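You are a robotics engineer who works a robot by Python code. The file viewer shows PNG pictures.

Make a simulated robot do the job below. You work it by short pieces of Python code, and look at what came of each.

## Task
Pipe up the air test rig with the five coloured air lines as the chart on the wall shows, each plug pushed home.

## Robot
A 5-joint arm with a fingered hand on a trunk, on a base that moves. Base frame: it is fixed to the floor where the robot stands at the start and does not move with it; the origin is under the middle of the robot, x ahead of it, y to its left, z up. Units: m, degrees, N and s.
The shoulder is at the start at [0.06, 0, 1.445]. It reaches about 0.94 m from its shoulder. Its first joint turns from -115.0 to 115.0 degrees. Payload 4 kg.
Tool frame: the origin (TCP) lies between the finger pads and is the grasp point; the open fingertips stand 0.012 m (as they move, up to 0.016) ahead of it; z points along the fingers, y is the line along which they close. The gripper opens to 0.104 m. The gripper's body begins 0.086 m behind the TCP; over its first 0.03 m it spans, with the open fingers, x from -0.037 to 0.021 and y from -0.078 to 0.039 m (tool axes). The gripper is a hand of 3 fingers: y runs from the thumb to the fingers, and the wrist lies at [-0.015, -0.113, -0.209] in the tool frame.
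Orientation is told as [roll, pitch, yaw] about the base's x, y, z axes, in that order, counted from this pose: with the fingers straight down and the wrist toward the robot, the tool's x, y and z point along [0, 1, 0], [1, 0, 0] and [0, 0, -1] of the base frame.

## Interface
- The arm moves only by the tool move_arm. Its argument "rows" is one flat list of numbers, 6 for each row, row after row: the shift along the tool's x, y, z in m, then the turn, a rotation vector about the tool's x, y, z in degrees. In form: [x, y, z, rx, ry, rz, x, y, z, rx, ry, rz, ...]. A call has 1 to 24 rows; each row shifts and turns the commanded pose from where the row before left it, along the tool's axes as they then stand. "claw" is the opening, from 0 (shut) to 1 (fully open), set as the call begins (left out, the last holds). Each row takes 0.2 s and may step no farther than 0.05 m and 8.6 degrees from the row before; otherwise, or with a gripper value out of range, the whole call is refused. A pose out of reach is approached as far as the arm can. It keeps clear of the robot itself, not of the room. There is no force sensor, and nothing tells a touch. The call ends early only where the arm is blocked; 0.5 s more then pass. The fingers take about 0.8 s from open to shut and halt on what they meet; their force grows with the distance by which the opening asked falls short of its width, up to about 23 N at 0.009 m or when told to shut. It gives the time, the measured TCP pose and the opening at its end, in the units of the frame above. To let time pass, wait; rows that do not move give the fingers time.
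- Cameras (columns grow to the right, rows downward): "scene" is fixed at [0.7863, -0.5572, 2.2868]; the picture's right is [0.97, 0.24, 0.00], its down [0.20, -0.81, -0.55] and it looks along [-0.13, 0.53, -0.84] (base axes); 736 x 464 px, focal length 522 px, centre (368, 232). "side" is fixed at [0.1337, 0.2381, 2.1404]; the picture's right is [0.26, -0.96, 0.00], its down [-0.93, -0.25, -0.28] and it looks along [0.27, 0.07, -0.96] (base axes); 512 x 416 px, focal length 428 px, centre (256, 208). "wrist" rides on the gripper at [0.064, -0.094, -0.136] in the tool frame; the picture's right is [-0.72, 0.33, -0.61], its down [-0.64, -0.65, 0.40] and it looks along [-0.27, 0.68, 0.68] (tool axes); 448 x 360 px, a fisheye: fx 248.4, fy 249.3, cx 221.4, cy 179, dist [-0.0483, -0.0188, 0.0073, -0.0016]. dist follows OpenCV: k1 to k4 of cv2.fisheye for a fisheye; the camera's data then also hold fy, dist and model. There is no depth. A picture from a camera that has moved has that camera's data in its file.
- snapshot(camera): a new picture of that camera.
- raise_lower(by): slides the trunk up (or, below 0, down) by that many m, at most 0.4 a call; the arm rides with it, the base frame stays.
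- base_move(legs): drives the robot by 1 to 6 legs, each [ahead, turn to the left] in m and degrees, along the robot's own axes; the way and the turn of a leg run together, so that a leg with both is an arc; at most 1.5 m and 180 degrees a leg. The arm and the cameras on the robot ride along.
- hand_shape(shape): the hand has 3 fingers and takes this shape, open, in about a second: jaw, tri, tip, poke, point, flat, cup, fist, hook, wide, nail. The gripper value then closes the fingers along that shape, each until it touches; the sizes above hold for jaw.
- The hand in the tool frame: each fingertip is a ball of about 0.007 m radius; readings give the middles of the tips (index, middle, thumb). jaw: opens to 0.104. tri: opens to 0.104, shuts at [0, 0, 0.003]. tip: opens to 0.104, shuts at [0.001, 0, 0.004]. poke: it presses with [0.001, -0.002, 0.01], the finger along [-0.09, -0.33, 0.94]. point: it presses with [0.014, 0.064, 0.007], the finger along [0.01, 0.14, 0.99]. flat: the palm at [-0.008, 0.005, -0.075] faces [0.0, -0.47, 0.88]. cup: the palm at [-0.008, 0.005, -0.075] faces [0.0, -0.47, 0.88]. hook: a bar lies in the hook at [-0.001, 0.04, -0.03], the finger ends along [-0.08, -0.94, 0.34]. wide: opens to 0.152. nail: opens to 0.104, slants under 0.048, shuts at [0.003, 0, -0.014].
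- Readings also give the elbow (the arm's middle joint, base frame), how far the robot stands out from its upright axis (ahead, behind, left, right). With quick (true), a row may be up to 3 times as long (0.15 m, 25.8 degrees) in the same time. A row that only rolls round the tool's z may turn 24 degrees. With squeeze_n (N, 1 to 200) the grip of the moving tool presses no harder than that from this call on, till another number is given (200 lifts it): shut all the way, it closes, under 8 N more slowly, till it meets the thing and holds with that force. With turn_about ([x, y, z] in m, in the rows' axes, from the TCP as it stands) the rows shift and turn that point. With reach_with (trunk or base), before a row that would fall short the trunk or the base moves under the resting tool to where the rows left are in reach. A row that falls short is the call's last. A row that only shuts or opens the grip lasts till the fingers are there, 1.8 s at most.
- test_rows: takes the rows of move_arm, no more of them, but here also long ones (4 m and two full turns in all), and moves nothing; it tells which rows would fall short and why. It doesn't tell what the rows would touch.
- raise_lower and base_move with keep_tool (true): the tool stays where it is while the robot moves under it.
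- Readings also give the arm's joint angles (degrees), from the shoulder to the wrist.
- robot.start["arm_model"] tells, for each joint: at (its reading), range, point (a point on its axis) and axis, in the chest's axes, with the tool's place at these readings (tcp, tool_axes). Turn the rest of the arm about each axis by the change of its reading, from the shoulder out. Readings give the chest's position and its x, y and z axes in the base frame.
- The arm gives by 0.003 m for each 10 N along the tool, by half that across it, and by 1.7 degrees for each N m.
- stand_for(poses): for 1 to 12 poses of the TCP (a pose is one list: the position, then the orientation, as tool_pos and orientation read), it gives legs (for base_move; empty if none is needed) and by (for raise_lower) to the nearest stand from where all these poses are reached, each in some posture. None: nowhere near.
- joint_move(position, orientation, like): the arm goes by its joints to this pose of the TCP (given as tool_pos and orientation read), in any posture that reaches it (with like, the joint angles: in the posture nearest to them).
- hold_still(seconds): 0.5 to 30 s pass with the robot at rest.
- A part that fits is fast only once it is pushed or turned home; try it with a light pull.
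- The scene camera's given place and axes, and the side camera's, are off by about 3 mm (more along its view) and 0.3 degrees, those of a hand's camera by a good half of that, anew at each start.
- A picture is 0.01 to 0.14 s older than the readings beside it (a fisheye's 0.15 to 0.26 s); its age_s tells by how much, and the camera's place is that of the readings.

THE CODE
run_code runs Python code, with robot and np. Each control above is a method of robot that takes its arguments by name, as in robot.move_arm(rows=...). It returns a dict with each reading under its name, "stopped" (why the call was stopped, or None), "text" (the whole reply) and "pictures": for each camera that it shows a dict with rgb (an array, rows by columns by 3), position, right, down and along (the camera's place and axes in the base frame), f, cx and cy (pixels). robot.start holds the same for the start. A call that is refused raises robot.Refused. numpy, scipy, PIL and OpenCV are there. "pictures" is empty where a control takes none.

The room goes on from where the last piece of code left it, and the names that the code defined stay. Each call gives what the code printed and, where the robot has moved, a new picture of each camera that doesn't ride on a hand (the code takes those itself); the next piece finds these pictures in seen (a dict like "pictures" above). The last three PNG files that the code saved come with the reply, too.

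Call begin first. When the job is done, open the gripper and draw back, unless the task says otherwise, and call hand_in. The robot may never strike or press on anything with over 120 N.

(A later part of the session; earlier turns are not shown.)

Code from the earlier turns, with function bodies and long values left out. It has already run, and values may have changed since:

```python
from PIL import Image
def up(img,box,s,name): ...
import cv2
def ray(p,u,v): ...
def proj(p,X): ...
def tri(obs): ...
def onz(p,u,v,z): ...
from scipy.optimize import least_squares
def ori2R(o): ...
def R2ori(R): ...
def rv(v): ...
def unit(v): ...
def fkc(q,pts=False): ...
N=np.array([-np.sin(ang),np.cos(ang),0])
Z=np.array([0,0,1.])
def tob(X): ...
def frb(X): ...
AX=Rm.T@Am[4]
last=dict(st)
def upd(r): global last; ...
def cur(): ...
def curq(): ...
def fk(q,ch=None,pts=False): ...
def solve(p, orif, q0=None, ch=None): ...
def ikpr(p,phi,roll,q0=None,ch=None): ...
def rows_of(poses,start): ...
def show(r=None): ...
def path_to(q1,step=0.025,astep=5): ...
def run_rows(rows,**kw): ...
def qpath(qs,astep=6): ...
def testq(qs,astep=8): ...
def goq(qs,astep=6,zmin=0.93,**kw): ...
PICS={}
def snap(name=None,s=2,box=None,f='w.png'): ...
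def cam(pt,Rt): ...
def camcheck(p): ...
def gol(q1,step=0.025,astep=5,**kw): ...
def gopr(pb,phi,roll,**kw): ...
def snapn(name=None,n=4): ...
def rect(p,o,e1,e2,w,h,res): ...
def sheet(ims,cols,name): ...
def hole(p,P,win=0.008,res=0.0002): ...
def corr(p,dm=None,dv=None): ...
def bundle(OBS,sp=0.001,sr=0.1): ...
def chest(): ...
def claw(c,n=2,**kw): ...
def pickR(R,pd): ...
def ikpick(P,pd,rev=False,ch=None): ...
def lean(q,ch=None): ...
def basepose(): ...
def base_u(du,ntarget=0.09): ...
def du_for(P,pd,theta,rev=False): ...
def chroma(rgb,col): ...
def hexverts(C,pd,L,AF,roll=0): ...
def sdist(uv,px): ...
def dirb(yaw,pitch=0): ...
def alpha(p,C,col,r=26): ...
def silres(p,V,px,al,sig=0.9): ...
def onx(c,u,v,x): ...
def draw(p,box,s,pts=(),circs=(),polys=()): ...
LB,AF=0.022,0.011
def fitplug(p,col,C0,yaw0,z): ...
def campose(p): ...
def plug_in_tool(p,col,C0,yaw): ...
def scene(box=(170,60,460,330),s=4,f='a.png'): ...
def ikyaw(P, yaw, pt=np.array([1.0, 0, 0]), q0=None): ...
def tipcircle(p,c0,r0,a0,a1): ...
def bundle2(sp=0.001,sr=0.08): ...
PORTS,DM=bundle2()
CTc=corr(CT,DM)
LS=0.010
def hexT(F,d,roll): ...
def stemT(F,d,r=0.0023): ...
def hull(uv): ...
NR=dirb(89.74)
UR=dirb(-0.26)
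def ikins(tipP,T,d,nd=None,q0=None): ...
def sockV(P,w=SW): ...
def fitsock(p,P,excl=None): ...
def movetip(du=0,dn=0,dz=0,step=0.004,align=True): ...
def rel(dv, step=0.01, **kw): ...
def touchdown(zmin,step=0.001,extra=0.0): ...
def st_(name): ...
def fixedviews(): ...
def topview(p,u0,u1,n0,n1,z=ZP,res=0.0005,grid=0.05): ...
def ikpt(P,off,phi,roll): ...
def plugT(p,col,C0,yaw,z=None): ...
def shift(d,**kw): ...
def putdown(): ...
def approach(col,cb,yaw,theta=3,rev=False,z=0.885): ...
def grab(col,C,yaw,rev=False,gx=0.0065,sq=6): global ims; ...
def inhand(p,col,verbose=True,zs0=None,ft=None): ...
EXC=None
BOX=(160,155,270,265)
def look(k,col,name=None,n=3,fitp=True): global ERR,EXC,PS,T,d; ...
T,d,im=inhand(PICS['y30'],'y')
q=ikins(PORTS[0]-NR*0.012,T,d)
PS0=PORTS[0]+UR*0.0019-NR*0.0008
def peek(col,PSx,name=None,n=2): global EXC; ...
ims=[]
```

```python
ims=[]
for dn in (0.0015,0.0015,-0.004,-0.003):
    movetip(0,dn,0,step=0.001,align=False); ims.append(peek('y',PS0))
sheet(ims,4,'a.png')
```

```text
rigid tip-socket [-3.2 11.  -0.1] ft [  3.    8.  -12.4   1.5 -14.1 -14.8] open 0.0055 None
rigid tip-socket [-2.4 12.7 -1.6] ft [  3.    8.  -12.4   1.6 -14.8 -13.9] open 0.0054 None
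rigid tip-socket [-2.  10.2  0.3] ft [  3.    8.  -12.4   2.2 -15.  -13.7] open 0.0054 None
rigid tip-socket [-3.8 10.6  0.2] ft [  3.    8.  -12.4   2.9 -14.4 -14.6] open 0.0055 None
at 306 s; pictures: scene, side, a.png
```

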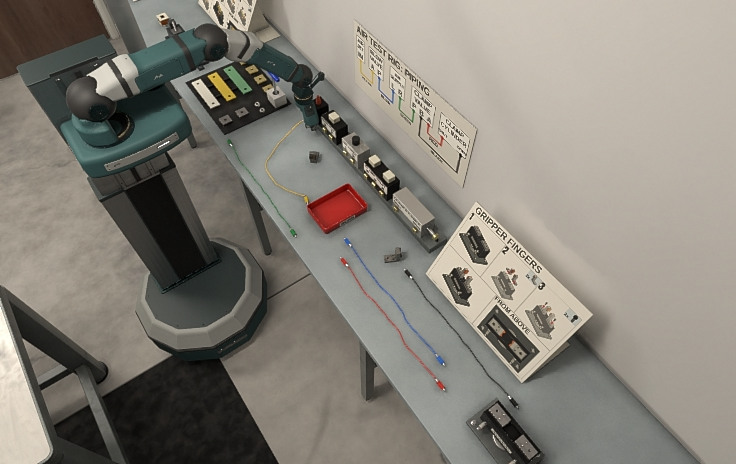

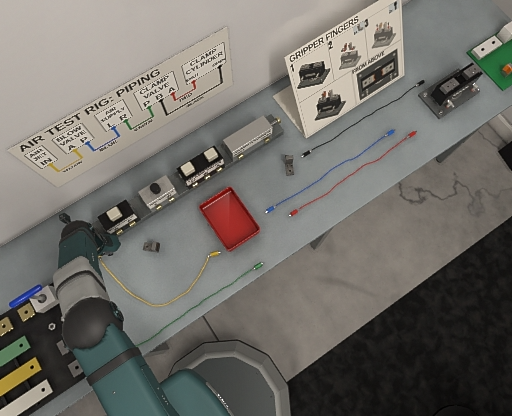

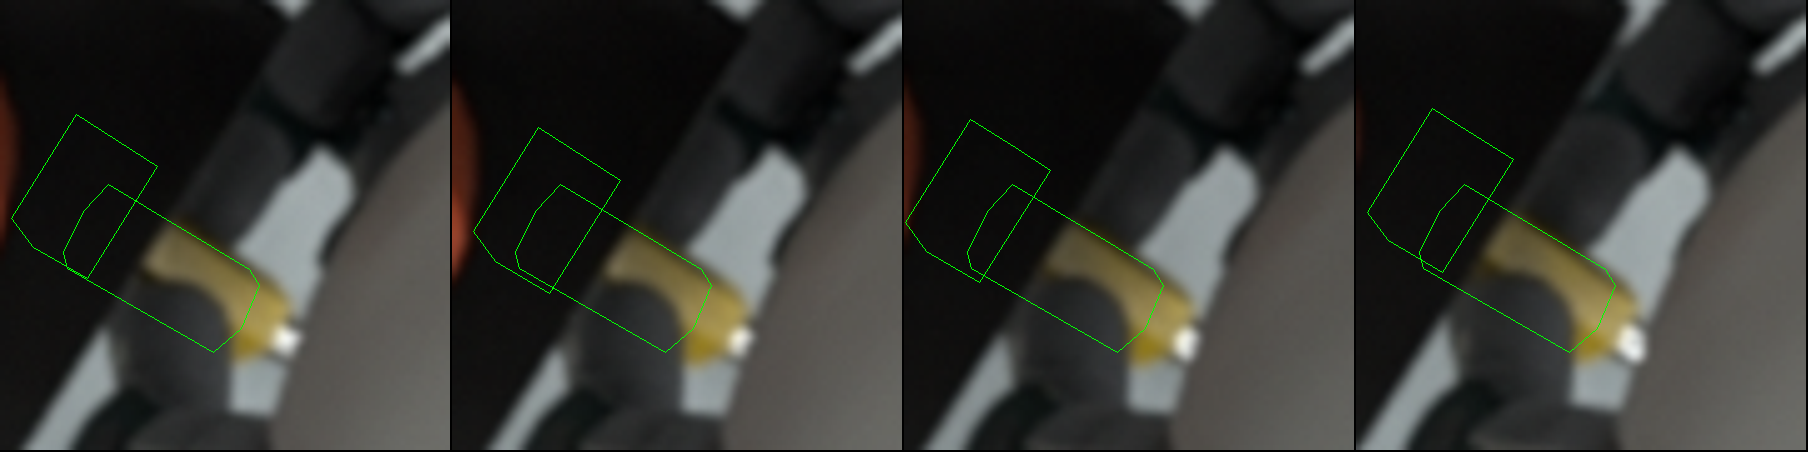

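```python
def release():
    claw(0.22,n=3,squeeze_n=200); R=cur()[1]
    rel(-0.006*NR-0.012*R[:,2],step=0.005); rel(-0.012*NR-0.025*R[:,2]+0.01*Z,step=0.01)
release(); show()
rel(-0.03*N+0.01*Z); upd(robot.hold_still(seconds=0.5))
p=snapn('y31'); 
def portview(p,k,res=0.0001):
    c=corr(p,DM); im,A,Bb=rect(c,PORTS[k]-NR*0.012,UR,NR,0.05,0.07,res); im=(255*(im/255)**0.75).astype(np.uint8).copy()
    for j in range(0,36,5): cv2.line(im,(0,int((0.035-0.012+j*1e-3)/res)),(25,int((0.035-0.012+j*1e-3)/res)),(255,0,255),1)
    return im
Image.fromarray(portview(p,0)).save('a.png'); up(p['rgb'],(0,0,448,360),3,'w.png')
```

```text
t 310.0 stop None tcp(b) [-0.2887  0.6915  0.9344] ori [-1.6, 36.8, -49.2] open 0.0229 q [-87.7  70.3  71.2  39.4  95.7] base [-0.3379  0.0873] -40.3 chestz 1.3472
at 312 s; pictures: scene, side, a.png, w.png
```

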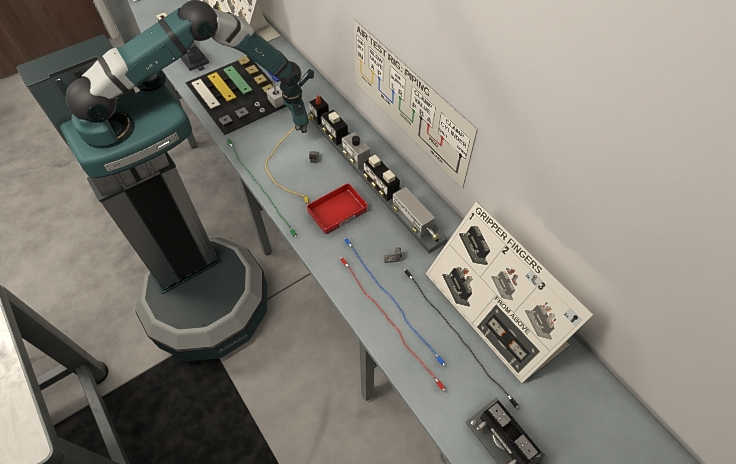

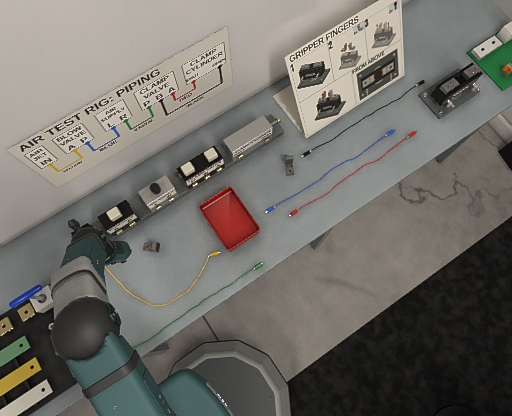

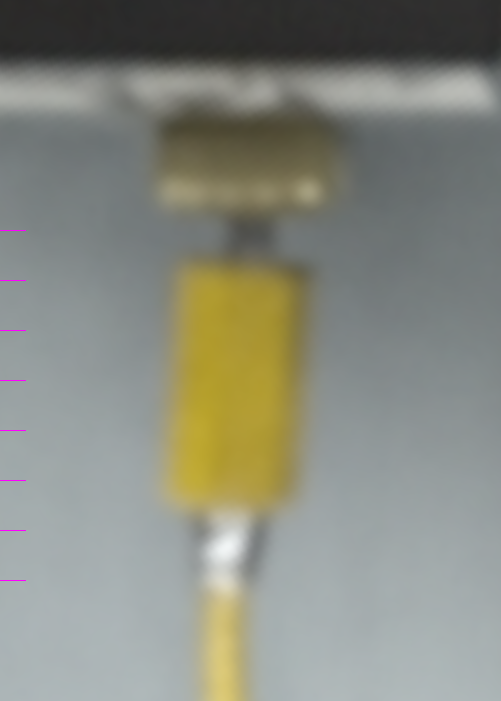

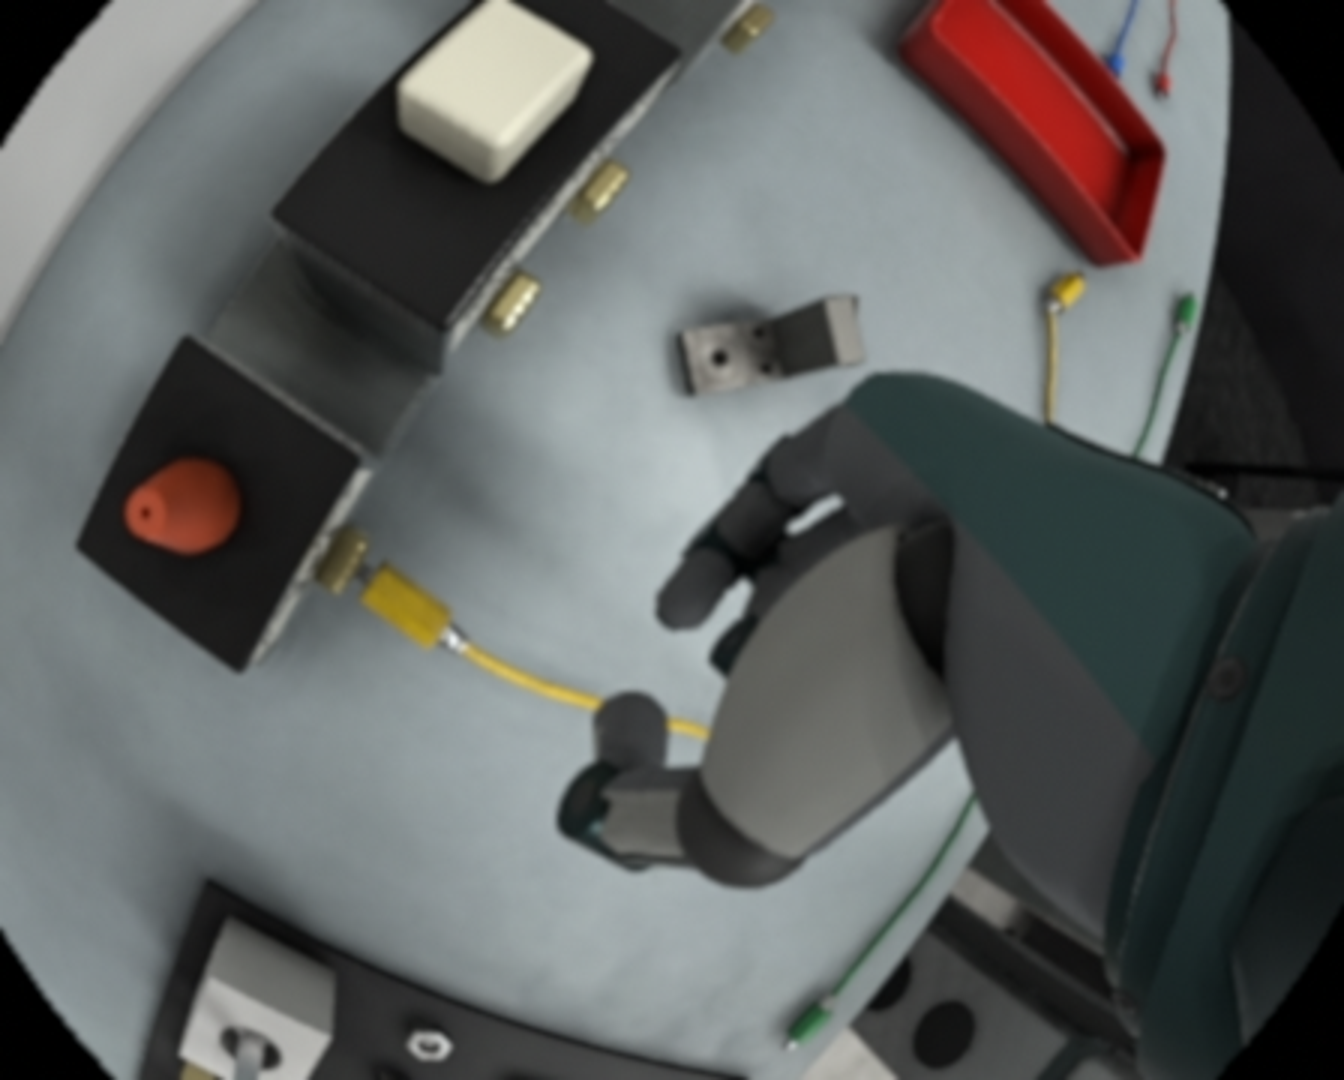

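```python
LB=0.024
def seated(p,k,col,show_=True):
    c=corr(p,DM); P=PORTS[k]
    px,al=alpha(c,P-NR*0.015,col,r=28)
    sd=sdist(proj(c,sockV(P)),px); keep=sd>3.5 if col in 'yr' else sd>-99
    sd2=sdist(proj(c,hexverts(P-NR*0.015,NR,0.036,0.02)),px); keep&=sd2<2
    px,al=px[keep],al[keep]
    s=least_squares(lambda x:silres(c,hexverts(P+UR*x[0]+NR*x[1],dirb(89.74+x[2]),LB,AF,x[3]),px,al),[0,-0.015,0,10],x_scale=[1e-3,1e-3,3,10],loss='soft_l1',f_scale=0.3)
    Cc=P+UR*s.x[0]+NR*s.x[1]; pd=dirb(89.74+s.x[2]); V=hexverts(Cc,pd,LB,AF,s.x[3])
    Ps,x=fitsock(p,P,proj(c,V)); F=Cc+pd*LB/2
    print('gap %.1f lat %.1f yaw %.1f'%((Ps-F)@NR*1e3,(F-Ps)@UR*1e3,s.x[2]),'sock',x*1e3)
    return Cc,pd,Ps
Cc,pd,Ps=seated(PICS['y31'],0,'y')
t,R=campose(PICS['y31']); OFFS=t-fk(curq())[0]
def pushpose(Pp,lean_=15,pin=np.array([0.003,-0.0015,-0.0135])):
    dd=np.array([np.cos(np.radians(lean_)),0,0])+np.sin(np.radians(lean_))*AX
    return ikins(Pp,pin,dd),dd,pin
Pf=Cc-pd*(LB/2+0.007)-0.001*Z-OFFS
q,d,T=pushpose(Pf); R=fk(q)[1]; print(q)
gol(pushpose(Pf-0.03*R[:,2])[0],step=0.012); gol(pushpose(Pf)[0],step=0.008); upd(robot.hold_still(seconds=0.5))
p=snapn('pp'); seated(p,0,'y'); up(p['rgb'],(120,120,300,300),5,'w.png')
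```

```text
gap 4.7 lat -0.9 yaw -3.6 sock [ 0.0715  1.0539 15.8312]
[-90.2441  71.8768  81.7777  11.3515  90.6169]
t 312.8 stop None tcp(b) [-0.3001  0.688   0.9127] ori [18.4, 35.0, -29.4] open 0.0229 q [-88.5  67.9  86.   10.8  88.5] base [-0.3379  0.0873] -40.3 chestz 1.3472
t 314.0 stop None tcp(b) [-0.316   0.6956  0.8905] ori [18.0, 35.8, -30.2] open 0.0229 q [-90.1  71.9  81.5  11.8  90.6] base [-0.3379  0.0873] -40.3 chestz 1.3472
gap 6.2 lat -0.9 yaw -4.6 sock [ 1.2783  1.8978 16.3151]
at 315 s; pictures: scene, side, w.png
```

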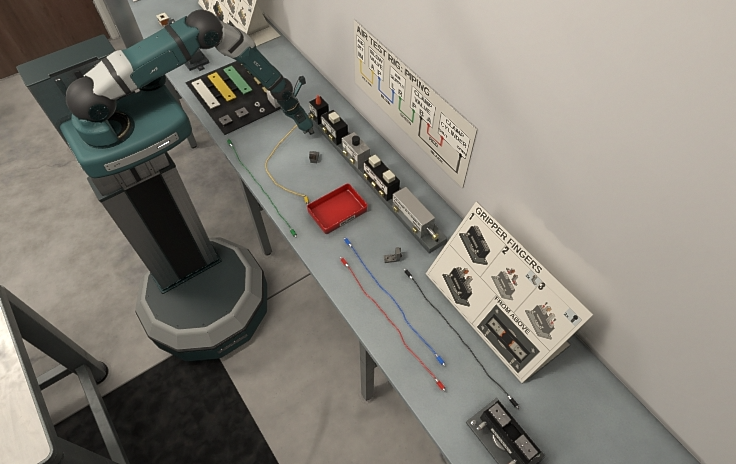

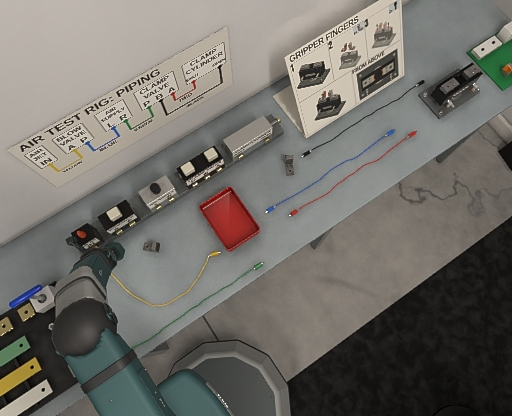

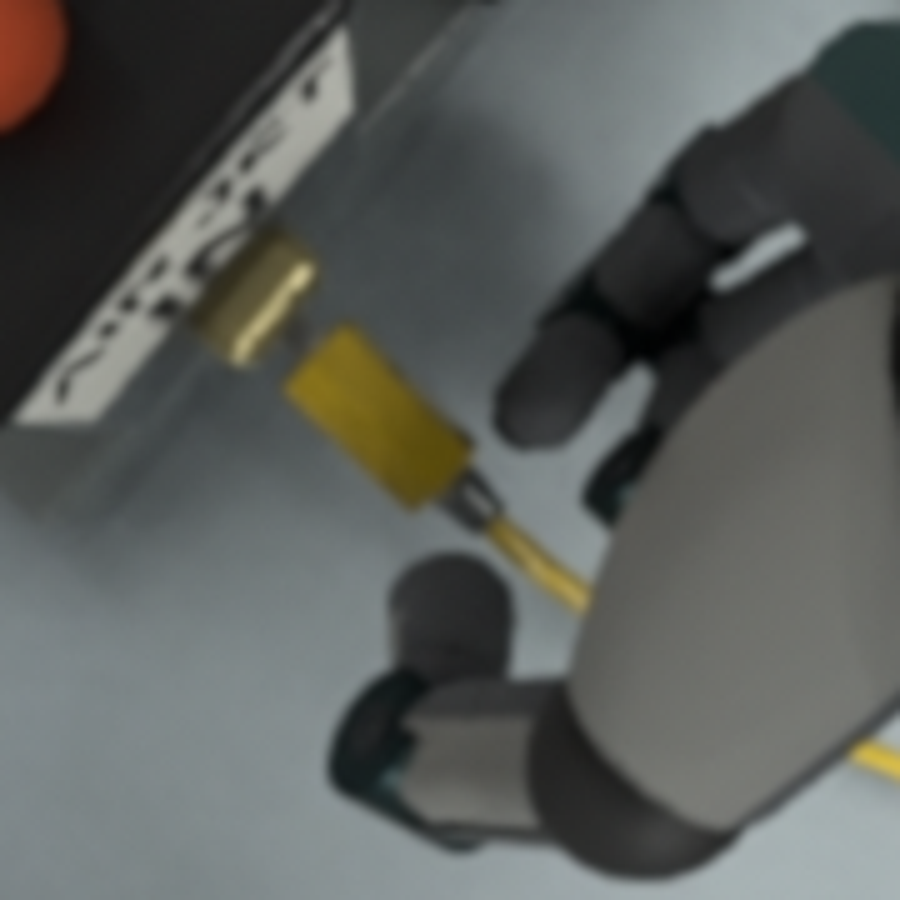

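```python
ims=[]
def pk2(k,col):
    p=snapn('pp',2); r=seated(p,k,col); print('   ft',np.array(last['fingertips'])[[0,2]].ravel()*1e3,last['opening'],'tcp',tob(campose(p)[0])*1e3,last['stopped']); ims.append(draw(p,(150,155,260,265),4)); return r
movetip(0,0.0015,0,align=False)
claw(0.0,n=1,squeeze_n=8); upd(robot.hold_still(seconds=0.5)); pk2(0,'y')
for i in range(4):
    movetip(0.0003,0.002,0,step=0.001,align=False); pk2(0,'y')
sheet(ims,3,'a.png')
```

```text
gap 6.2 lat -0.9 yaw -2.2 sock [ 1.2247  1.7107 16.3741]
   ft [  3.3   6.2 -14.4   2.6 -13.  -15.2] 0.0023 tcp [-314.3061  696.3676  890.8425] None
gap 6.1 lat -1.1 yaw -1.2 sock [-0.3555  0.4473 15.9865]
   ft [  3.3   6.2 -14.4   2.6 -13.  -15.2] 0.0025 tcp [-315.4375  695.5039  890.1433] None
gap 6.0 lat -1.3 yaw -1.9 sock [ 1.6758  1.8351 15.7953]
   ft [  3.3   6.2 -14.4   1.7 -12.4 -15.1] 0.0024 tcp [-313.8829  697.6097  889.0727] None
gap 5.9 lat -1.0 yaw -1.2 sock [ 1.0232  1.9032 16.0035]
   ft [  3.3   6.2 -14.4   1.7 -12.4 -15.1] 0.0024 tcp [-313.8427  698.1766  887.7637] None
gap 5.9 lat -1.1 yaw -0.3 sock [ 0.3781  1.853  16.0769]
   ft [  3.3   6.2 -14.4   1.7 -12.4 -15.1] 0.0024 tcp [-314.3469  698.8369  888.3562] None
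at 323 s; pictures: scene, side, a.png
```

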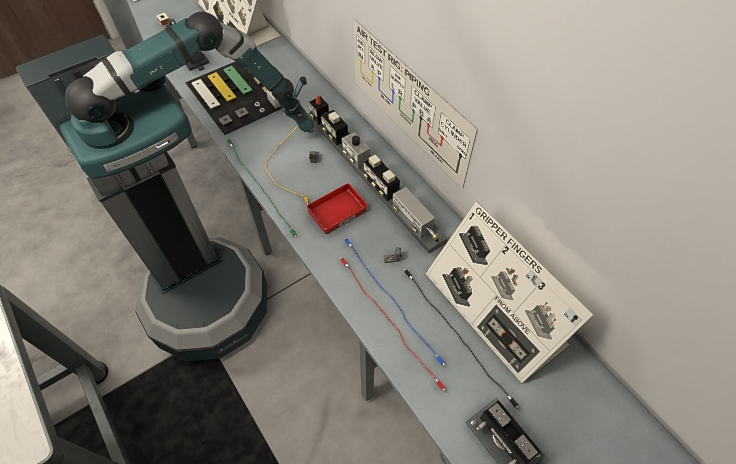

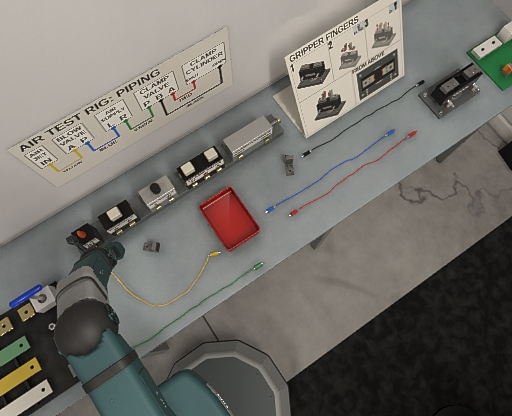

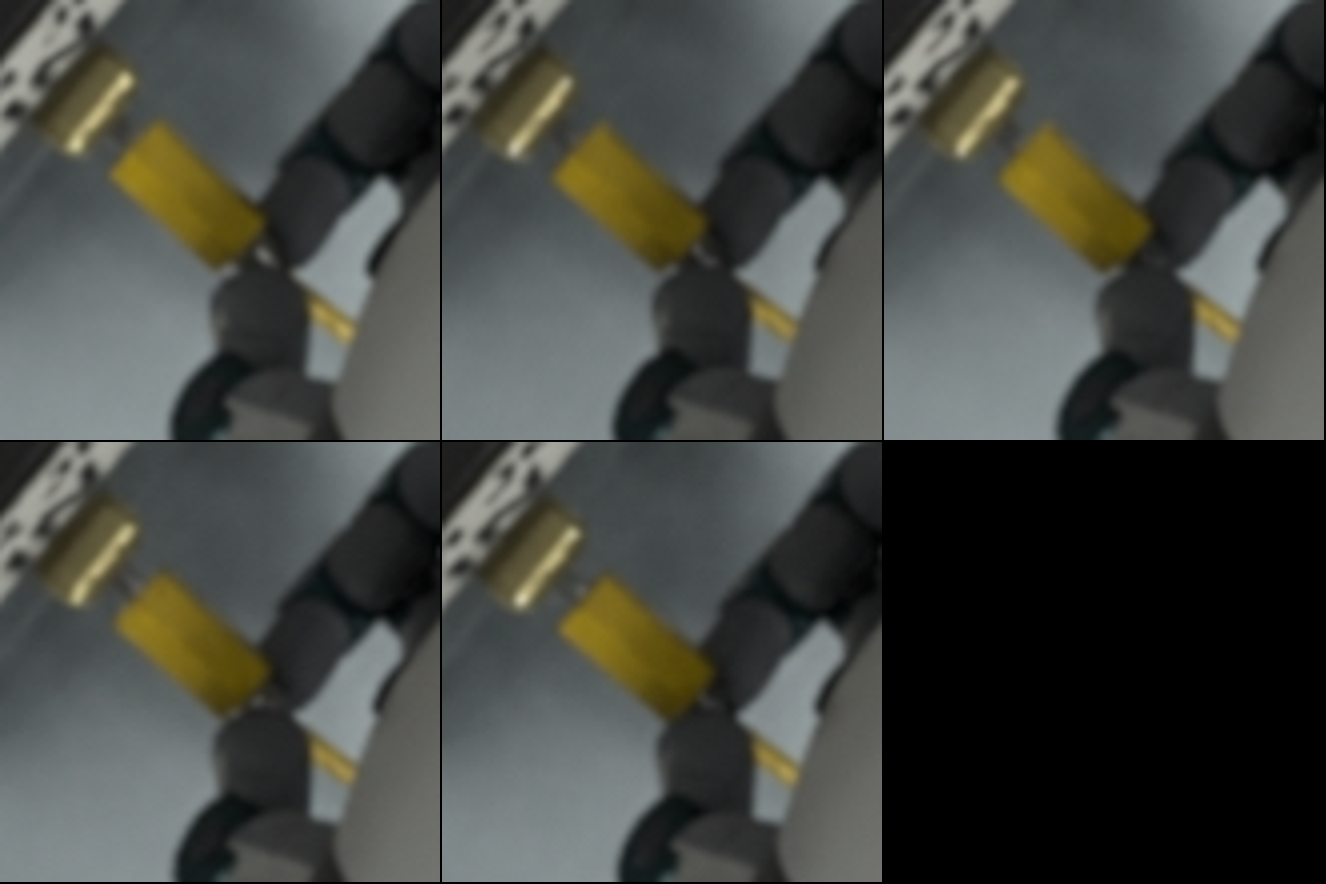

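```python
show(); print(R2ori(campose(PICS['pp'])[1])); print(last['text'])
```

```text
t 323.2 stop None tcp(b) [-0.3145  0.6994  0.8872] ori [17.8, 35.7, -30.4] open 0.0024 q [-90.   72.8  79.9  12.6  90.8] base [-0.3379  0.0873] -40.3 chestz 1.347
[ 17.9357  35.7857 -30.3631]
time: 323.2
tool_pos: [0.2138, 0.7365, 0.8872]
orientation: [17.8, 35.7, -30.4]
opening: 0.0024
shape: nail
fingertips: [[0.0033, 0.0062, -0.0144], [-0.0083, -0.0021, -0.0578], [0.0017, -0.0124, -0.0151]]
joint angles: [-90.0, 72.8, 0.0, 79.9, 0.0, 12.6, 90.8]
elbow: [0.0624, 0.5019, 1.4112]
trunk travel left (down, up): [-0.86, 0.13]
robot x, y, heading: [-0.2007, 0.2855, -40.3]
stands out: [0.286, 0.286, 0.643, 0.326]
chest position: [-0.1976, 0.2933, 1.347]
chest axes: [[0.7624, -0.6472, 0.0002], [0.6472, 0.7623, -0.0047], [0.0029, 0.0037, 1.0]]
at 323 s; pictures: none, as the robot has not moved
```

```python
ims=[]
def sockpx(p):
    g=p['rgb'][155:205,150:200].astype(float); c=(g[...,0]+g[...,1])/2-g[...,2]; return c
ref=snapn('ref',2)
def imshift(p,ref,box=(120,120,185,190)):
    a=ref['rgb'][box[1]:box[3],box[0]:box[2]].astype(np.float32).mean(2); b=p['rgb'][box[1]:box[3],box[0]:box[2]].astype(np.float32).mean(2)
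    W=np.eye(2,3,dtype=np.float32); cc,W=cv2.findTransformECC(a,b,W,cv2.MOTION_TRANSLATION,(3,100,1e-5),None,3); return W[:,2]
for i in range(4):
    movetip(0,-0.002,0,step=0.001,align=False); pk2(0,'y'); print('   px',imshift(PICS['pp'],ref))
sheet(ims,4,'a.png')
```

```text
gap 5.8 lat -0.9 yaw -0.7 sock [-0.1     1.3637 16.0367]
   ft [  3.3   6.2 -14.4   1.6 -10.4 -15.2] 0.0022 tcp [-314.7923  697.7679  889.8927] None
   px [-0.1011 -0.6662]
gap 5.8 lat -1.0 yaw -0.6 sock [ 0.0245  1.2966 16.1452]
   ft [  3.3   6.2 -14.4   1.6 -10.4 -15.2] 0.0022 tcp [-314.6946  697.4545  890.0666] None
   px [-0.7165 -0.7403]
gap 5.7 lat -0.7 yaw -0.7 sock [ 0.742   1.6253 15.8852]
   ft [  3.3   6.2 -14.4   1.6 -10.4 -15.2] 0.0022 tcp [-313.7229  697.5287  890.361 ] None
   px [-1.1553 -1.1151]
gap 5.7 lat -1.1 yaw -1.6 sock [ 1.913   1.2324 16.1005]
   ft [  3.3   5.9 -13.4   2.8 -12.3 -14.4] 0.0014 tcp [-312.9668  696.1372  889.6591] None
   px [-2.2413 -2.5317]
at 328 s; pictures: scene, side, a.png
```

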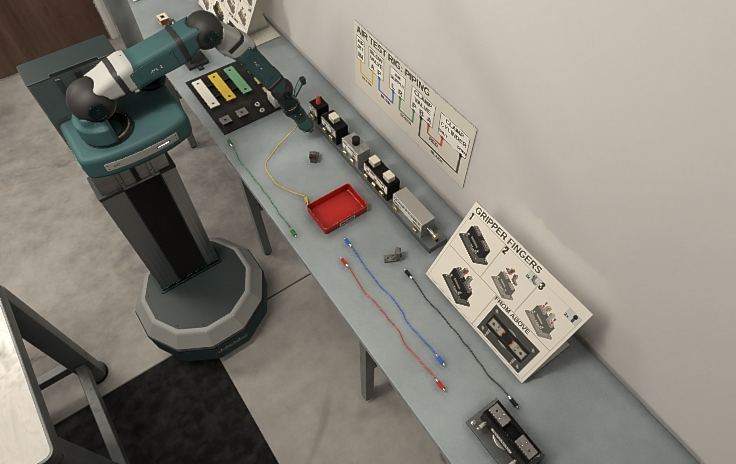

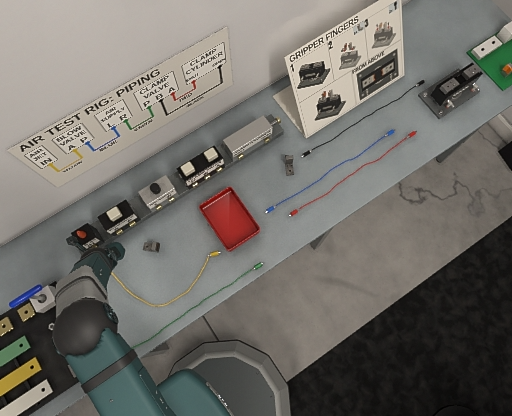

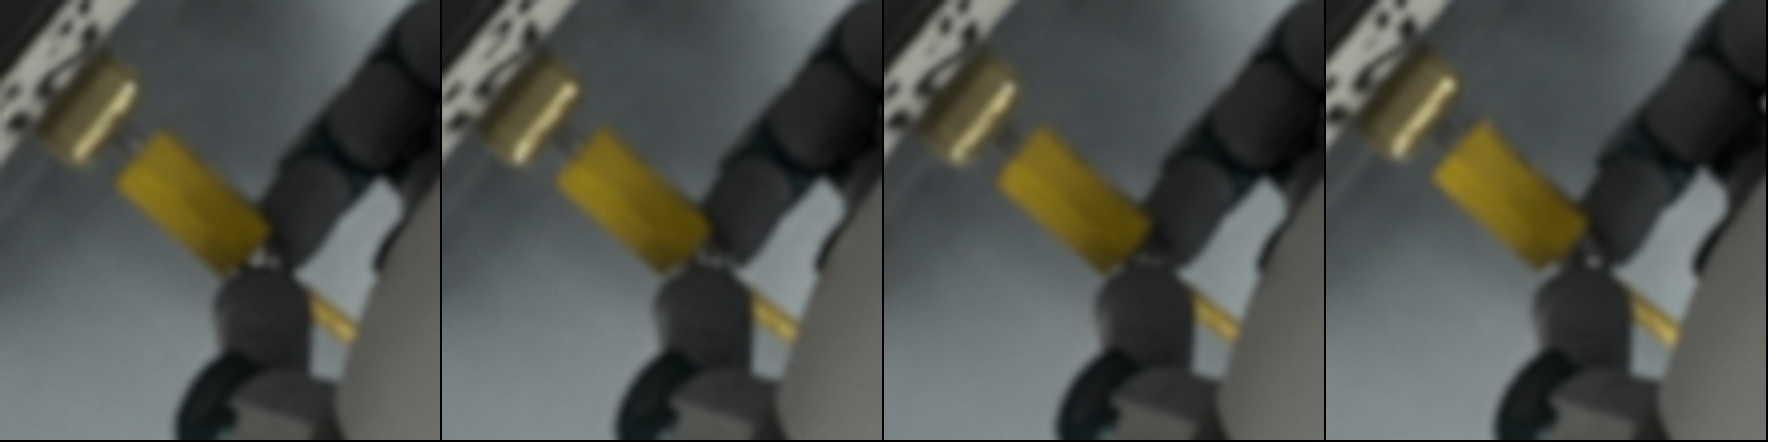

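```python
release(); rel(0.03*Z-0.02*N)
for pb,phi,roll in [([-0.27,0.66,0.95],143,-20),([-0.24,0.66,0.95],150,0),([-0.22,0.69,0.95],160,20),([-0.20,0.69,0.95],180,20),([-0.37,0.69,0.93],180,170),([-0.38,0.70,0.92],200,170)]:
    q,e=ikpr(frb(pb),phi,roll); pt,Rt,J=fk(q,pts=True); c=cam(pt,Rt)
    print(q.round(),round(e,3),'cam',tob(c['position']),'wrist',tob(J[3]),proj(c,PORTS[0]-NR*0.01).round())
```

```text
[-89.  59. 103. -19. -20.] 0.0 cam [-0.3341  0.5497  1.0723] wrist [-0.2699  0.5489  1.161 ] [192. 164.]
[-85.  59.  98.  -8.  -0.] 0.0 cam [-0.3105  0.5898  1.096 ] wrist [-0.2332  0.5718  1.1715] [153. 140.]
[-82.  64.  83.  13.  20.] 0.0 cam [-0.2811  0.6685  1.1144] wrist [-0.2016  0.6326  1.1808] [103. 177.]
[-80.  76.  56.  49.  20.] 0.0 cam [-0.2517  0.7276  1.1147] wrist [-0.1693  0.713   1.1854] [ 85. 157.]
[-99.  69.  76.  35. 170.] 0.0 cam [-0.3078  0.7049  1.0947] wrist [-0.3723  0.6516  1.1654] [130. 171.]
[-100.   89.   33.   78.  170.] 0.0 cam [-0.3281  0.7709  1.0733] wrist [-0.3967  0.743   1.154 ] [129. 156.]
at 332 s; pictures: scene, side
```

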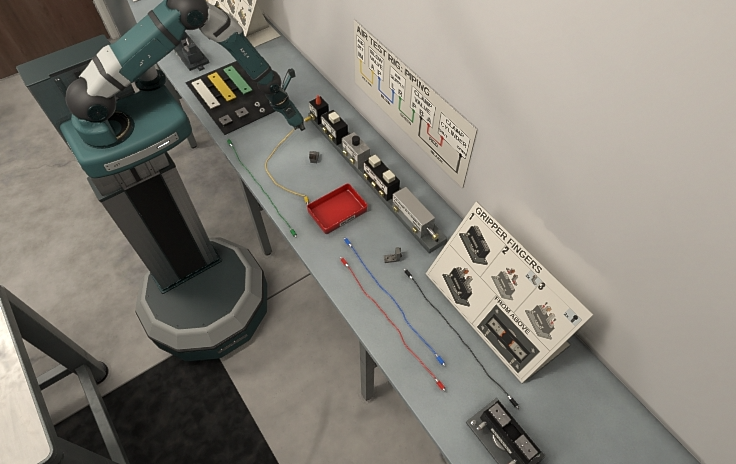

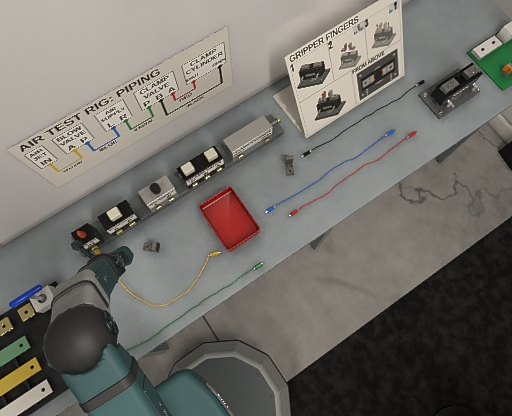

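```python
gopr([-0.295,0.665,0.95],180,90); upd(robot.hold_still(seconds=0.5)); pa=snapn('s1')
gopr([-0.12,0.68,0.95],178,5); upd(robot.hold_still(seconds=0.5)); pb_=snapn('s2')
def seated3(ps,k,col):
    P=PORTS[k]; data=[]
    for p in ps:
        c=corr(p,DM); px,al=alpha(c,P-NR*0.016,col,r=28)
        keep=(sdist(proj(c,sockV(P)),px)>3) if col in 'yr' else np.ones(len(px),bool)
        keep&=sdist(proj(c,hexverts(P-NR*0.015,NR,0.036,0.02)),px)<2
        Ps,x=fitsock(p,P,proj(c,hexverts(P-NR*0.017,NR,LB,AF)))
        c=dict(c); c['position']=c['position']-(Ps-P); data.append((c,px[keep],al[keep]))
    def V(x):
        pd=dirb(89.74+x[1],x[2]); return hexverts(P+UR*x[4]+Z*x[5]-pd*(x[0]+LB/2),pd,LB,AF,x[3])
    s=least_squares(lambda x:np.concatenate([silres(c,V(x),px,al) for c,px,al in data]+[x[4:]/0.0003]),[0.004,0,0,10,0,0],x_scale=[1e-3,3,3,10,1e-3,1e-3],loss='soft_l1',f_scale=0.3)
    print('gap %.1f yaw %.1f pitch %.1f'%(s.x[0]*1e3,s.x[1],s.x[2]),s.x[4:]*1e3)
    ims=[]
    for (c,px,al),p in zip(data,ps):
        u,v=proj(c,P-NR*0.012).astype(int); ims.append(draw(p,(u-35,v-35,u+35,v+35),9,polys=[hull(proj(c,V(s.x))),hull(proj(c,sockV(P)))]))
    return ims
sheet(seated3([pa,pb_],0,'y'),2,'a.png'); up(pb_['rgb'],(0,0,448,360),2,'w.png')
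```

```text
t 333.7 stop None tcp(b) [-0.2977  0.6655  0.9512] ori [-0.5, 37.0, -42.9] open 0.0236 q [-88.1  64.7  80.4  34.9  90.3] base [-0.3379  0.0873] -40.3 chestz 1.3484
t 338.9 stop None tcp(b) [-0.1219  0.6739  0.9488] ori [0.1, 34.9, 27.9] open 0.0192 q [-72.9  75.8  55.9  46.    4.8] base [-0.338   0.0873] -40.3 chestz 1.348
gap 5.0 yaw -3.8 pitch 6.2 [-0.1154 -0.0285]
at 339 s; pictures: scene, side, a.png, w.png
```

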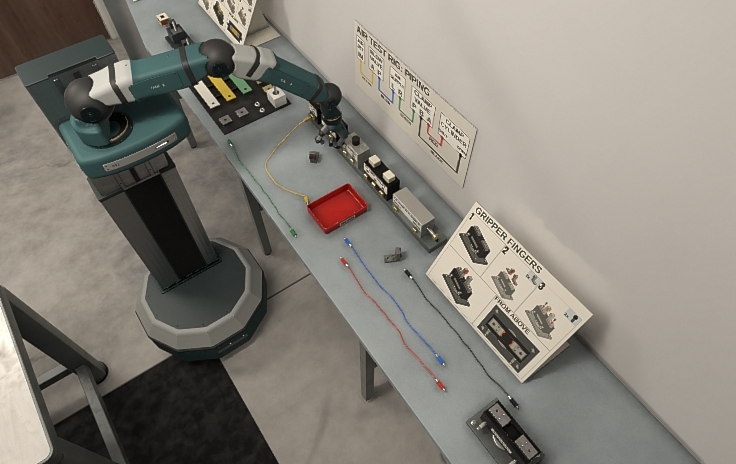

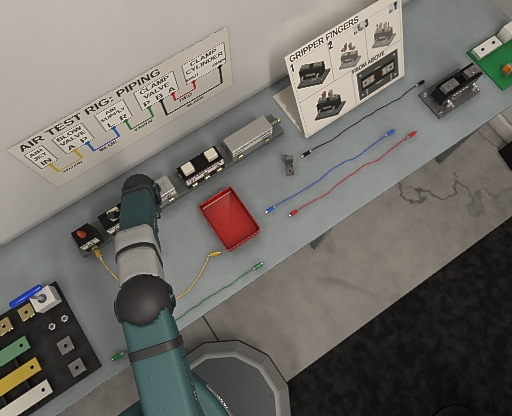

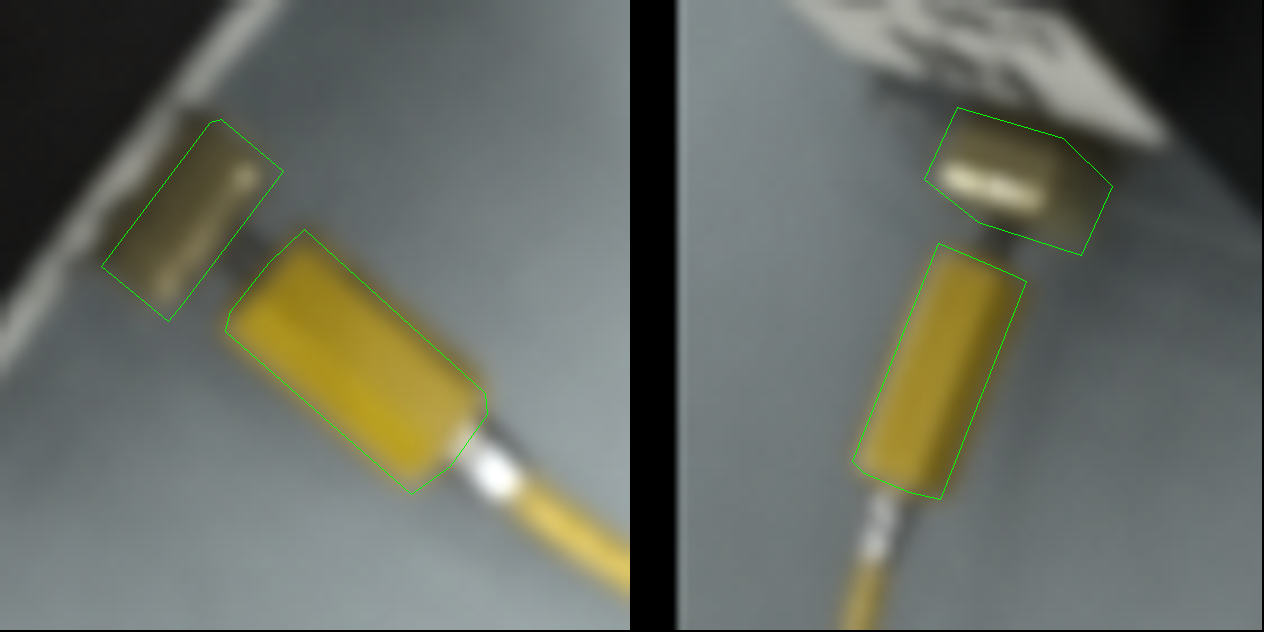

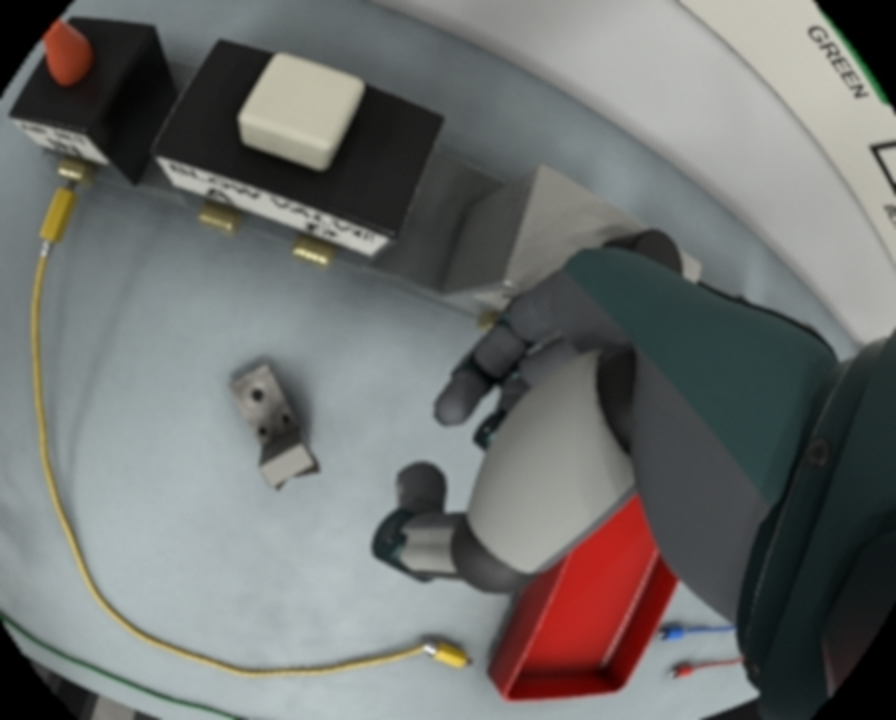

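```python
print(last['fingertips'])
rel(-0.05*N); rel(0.04*Z); upd(robot.hold_still(seconds=0.5)); show(); print(last['fingertips'])
p=snapn('s3'); up(p['rgb'],(0,0,448,360),3,'w.png')
```

```text
[[0.0027, 0.0161, -0.0143], [-0.0096, -0.0033, -0.0465], [0.0017, -0.0188, -0.0153]]
t 342.9 stop None tcp(b) [-0.1194  0.6317  0.9908] ori [0.0, 35.4, 27.8] open 0.0262 q [-71.6  63.2  74.3  40.6   3.4] base [-0.3379  0.0873] -40.3 chestz 1.3486
[[0.0019, 0.0192, -0.0137], [-0.0096, -0.0033, -0.0465], [0.0017, -0.0188, -0.0153]]
at 343 s; pictures: scene, side, w.png
```

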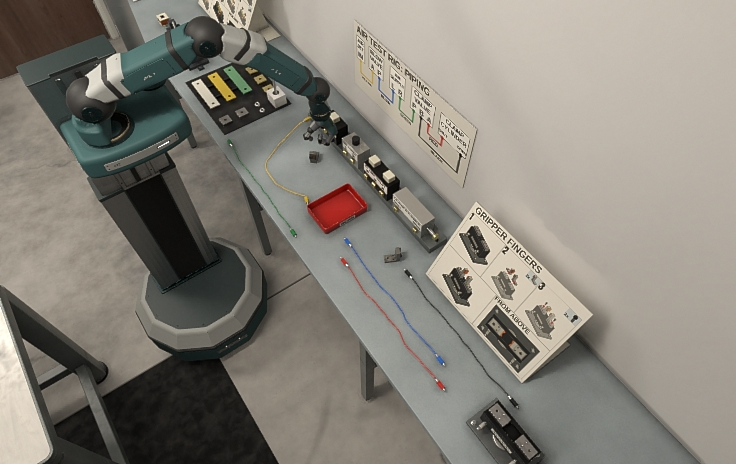

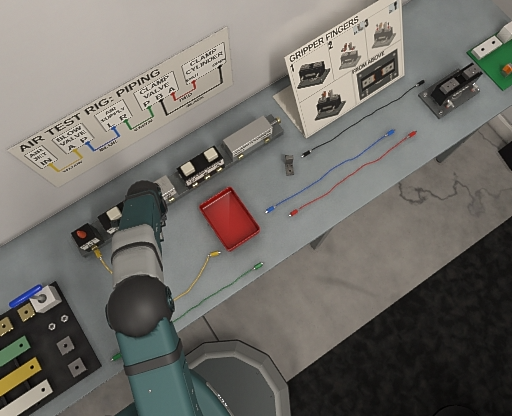

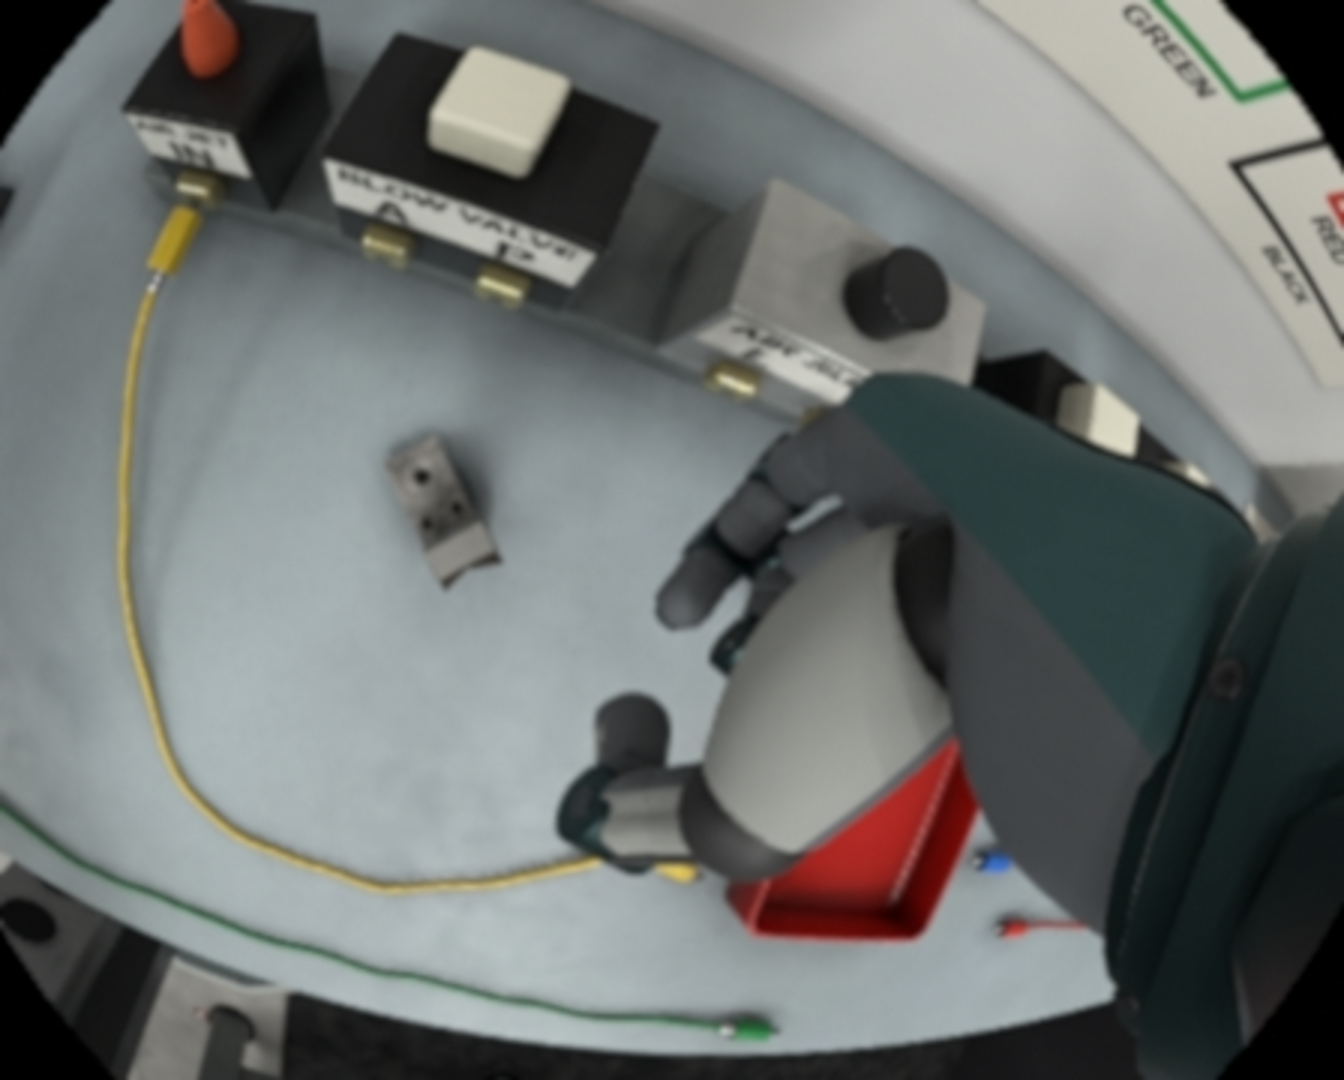

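```python
def tr(*obs):
    X,e=tri([(corr(PICS[n],DM),(u+.5)/s-.5,(v+.5)/s-.5) for n,u,v,s in obs]); return tob(X),e
print('blow top FL',tr(('s3',327,160,3),('s2',160,155,2),('y14',447,185,3),('y31',447,330,3)))
print('blow top BL',tr(('s3',400,35,3),('s2',222,41,2),('y14',303,80,3),('y31',275,212,3)))
print('supply top FL',tr(('s3',733,305,3),('v2',510,298,3)))
print('knob',tr(('s3',915,283,3),('v2',630,408,3)))
print('button',tr(('s3',505,95,3),('s2',303,100,2),('y31',497,72,3)))
print('br1 top',tr(('s3',462,556,3),('y14',868,302,3),('y31',845,330,3),('s2',287,464,2)))
print('tray corner',tr(('y1',240,210,3),('v5',100,617,3),('v6',58,660,3)))
print('br2 top',tr(('v4',385,872,3),('y1',840,373,3)))
print('T handle',tr(('v1',263,137,3),('y9',577,105,2)),tr(('v1',312,208,3),('y9',665,200,2)))
```

```text
blow top FL (array([-0.2459,  0.7425,  0.9506]), [0.0017, 0.0004, 0.002, 0.0016])
blow top BL (array([-0.2466,  0.7925,  0.9528]), [0.0011, 0.0003, 0.0007, 0.0011])
supply top FL (array([-0.1133,  0.7403,  0.9557]), [0.0004, 0.0004])
knob (array([-0.0672,  0.7655,  0.9789]), [0.0005, 0.0005])
button (array([-0.2008,  0.7676,  0.9735]), [0.0003, 0.0005, 0.0005])
br1 top (array([-0.1597,  0.6432,  0.8948]), [0.0015, 0.0005, 0.0016, 0.0015])
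tray corner (array([0.1286, 0.5102, 0.8857]), [0.0011, 0.0011, 0.0006])
br2 top (array([0.3282, 0.6456, 0.9021]), [0.0, 0.0])
T handle (array([-0.5405,  0.6896,  0.9898]), [0.0001, 0.0001]) (array([-0.4597,  0.6917,  0.9886]), [0.0005, 0.0005])
at 343 s; pictures: none, as the robot has not moved
```

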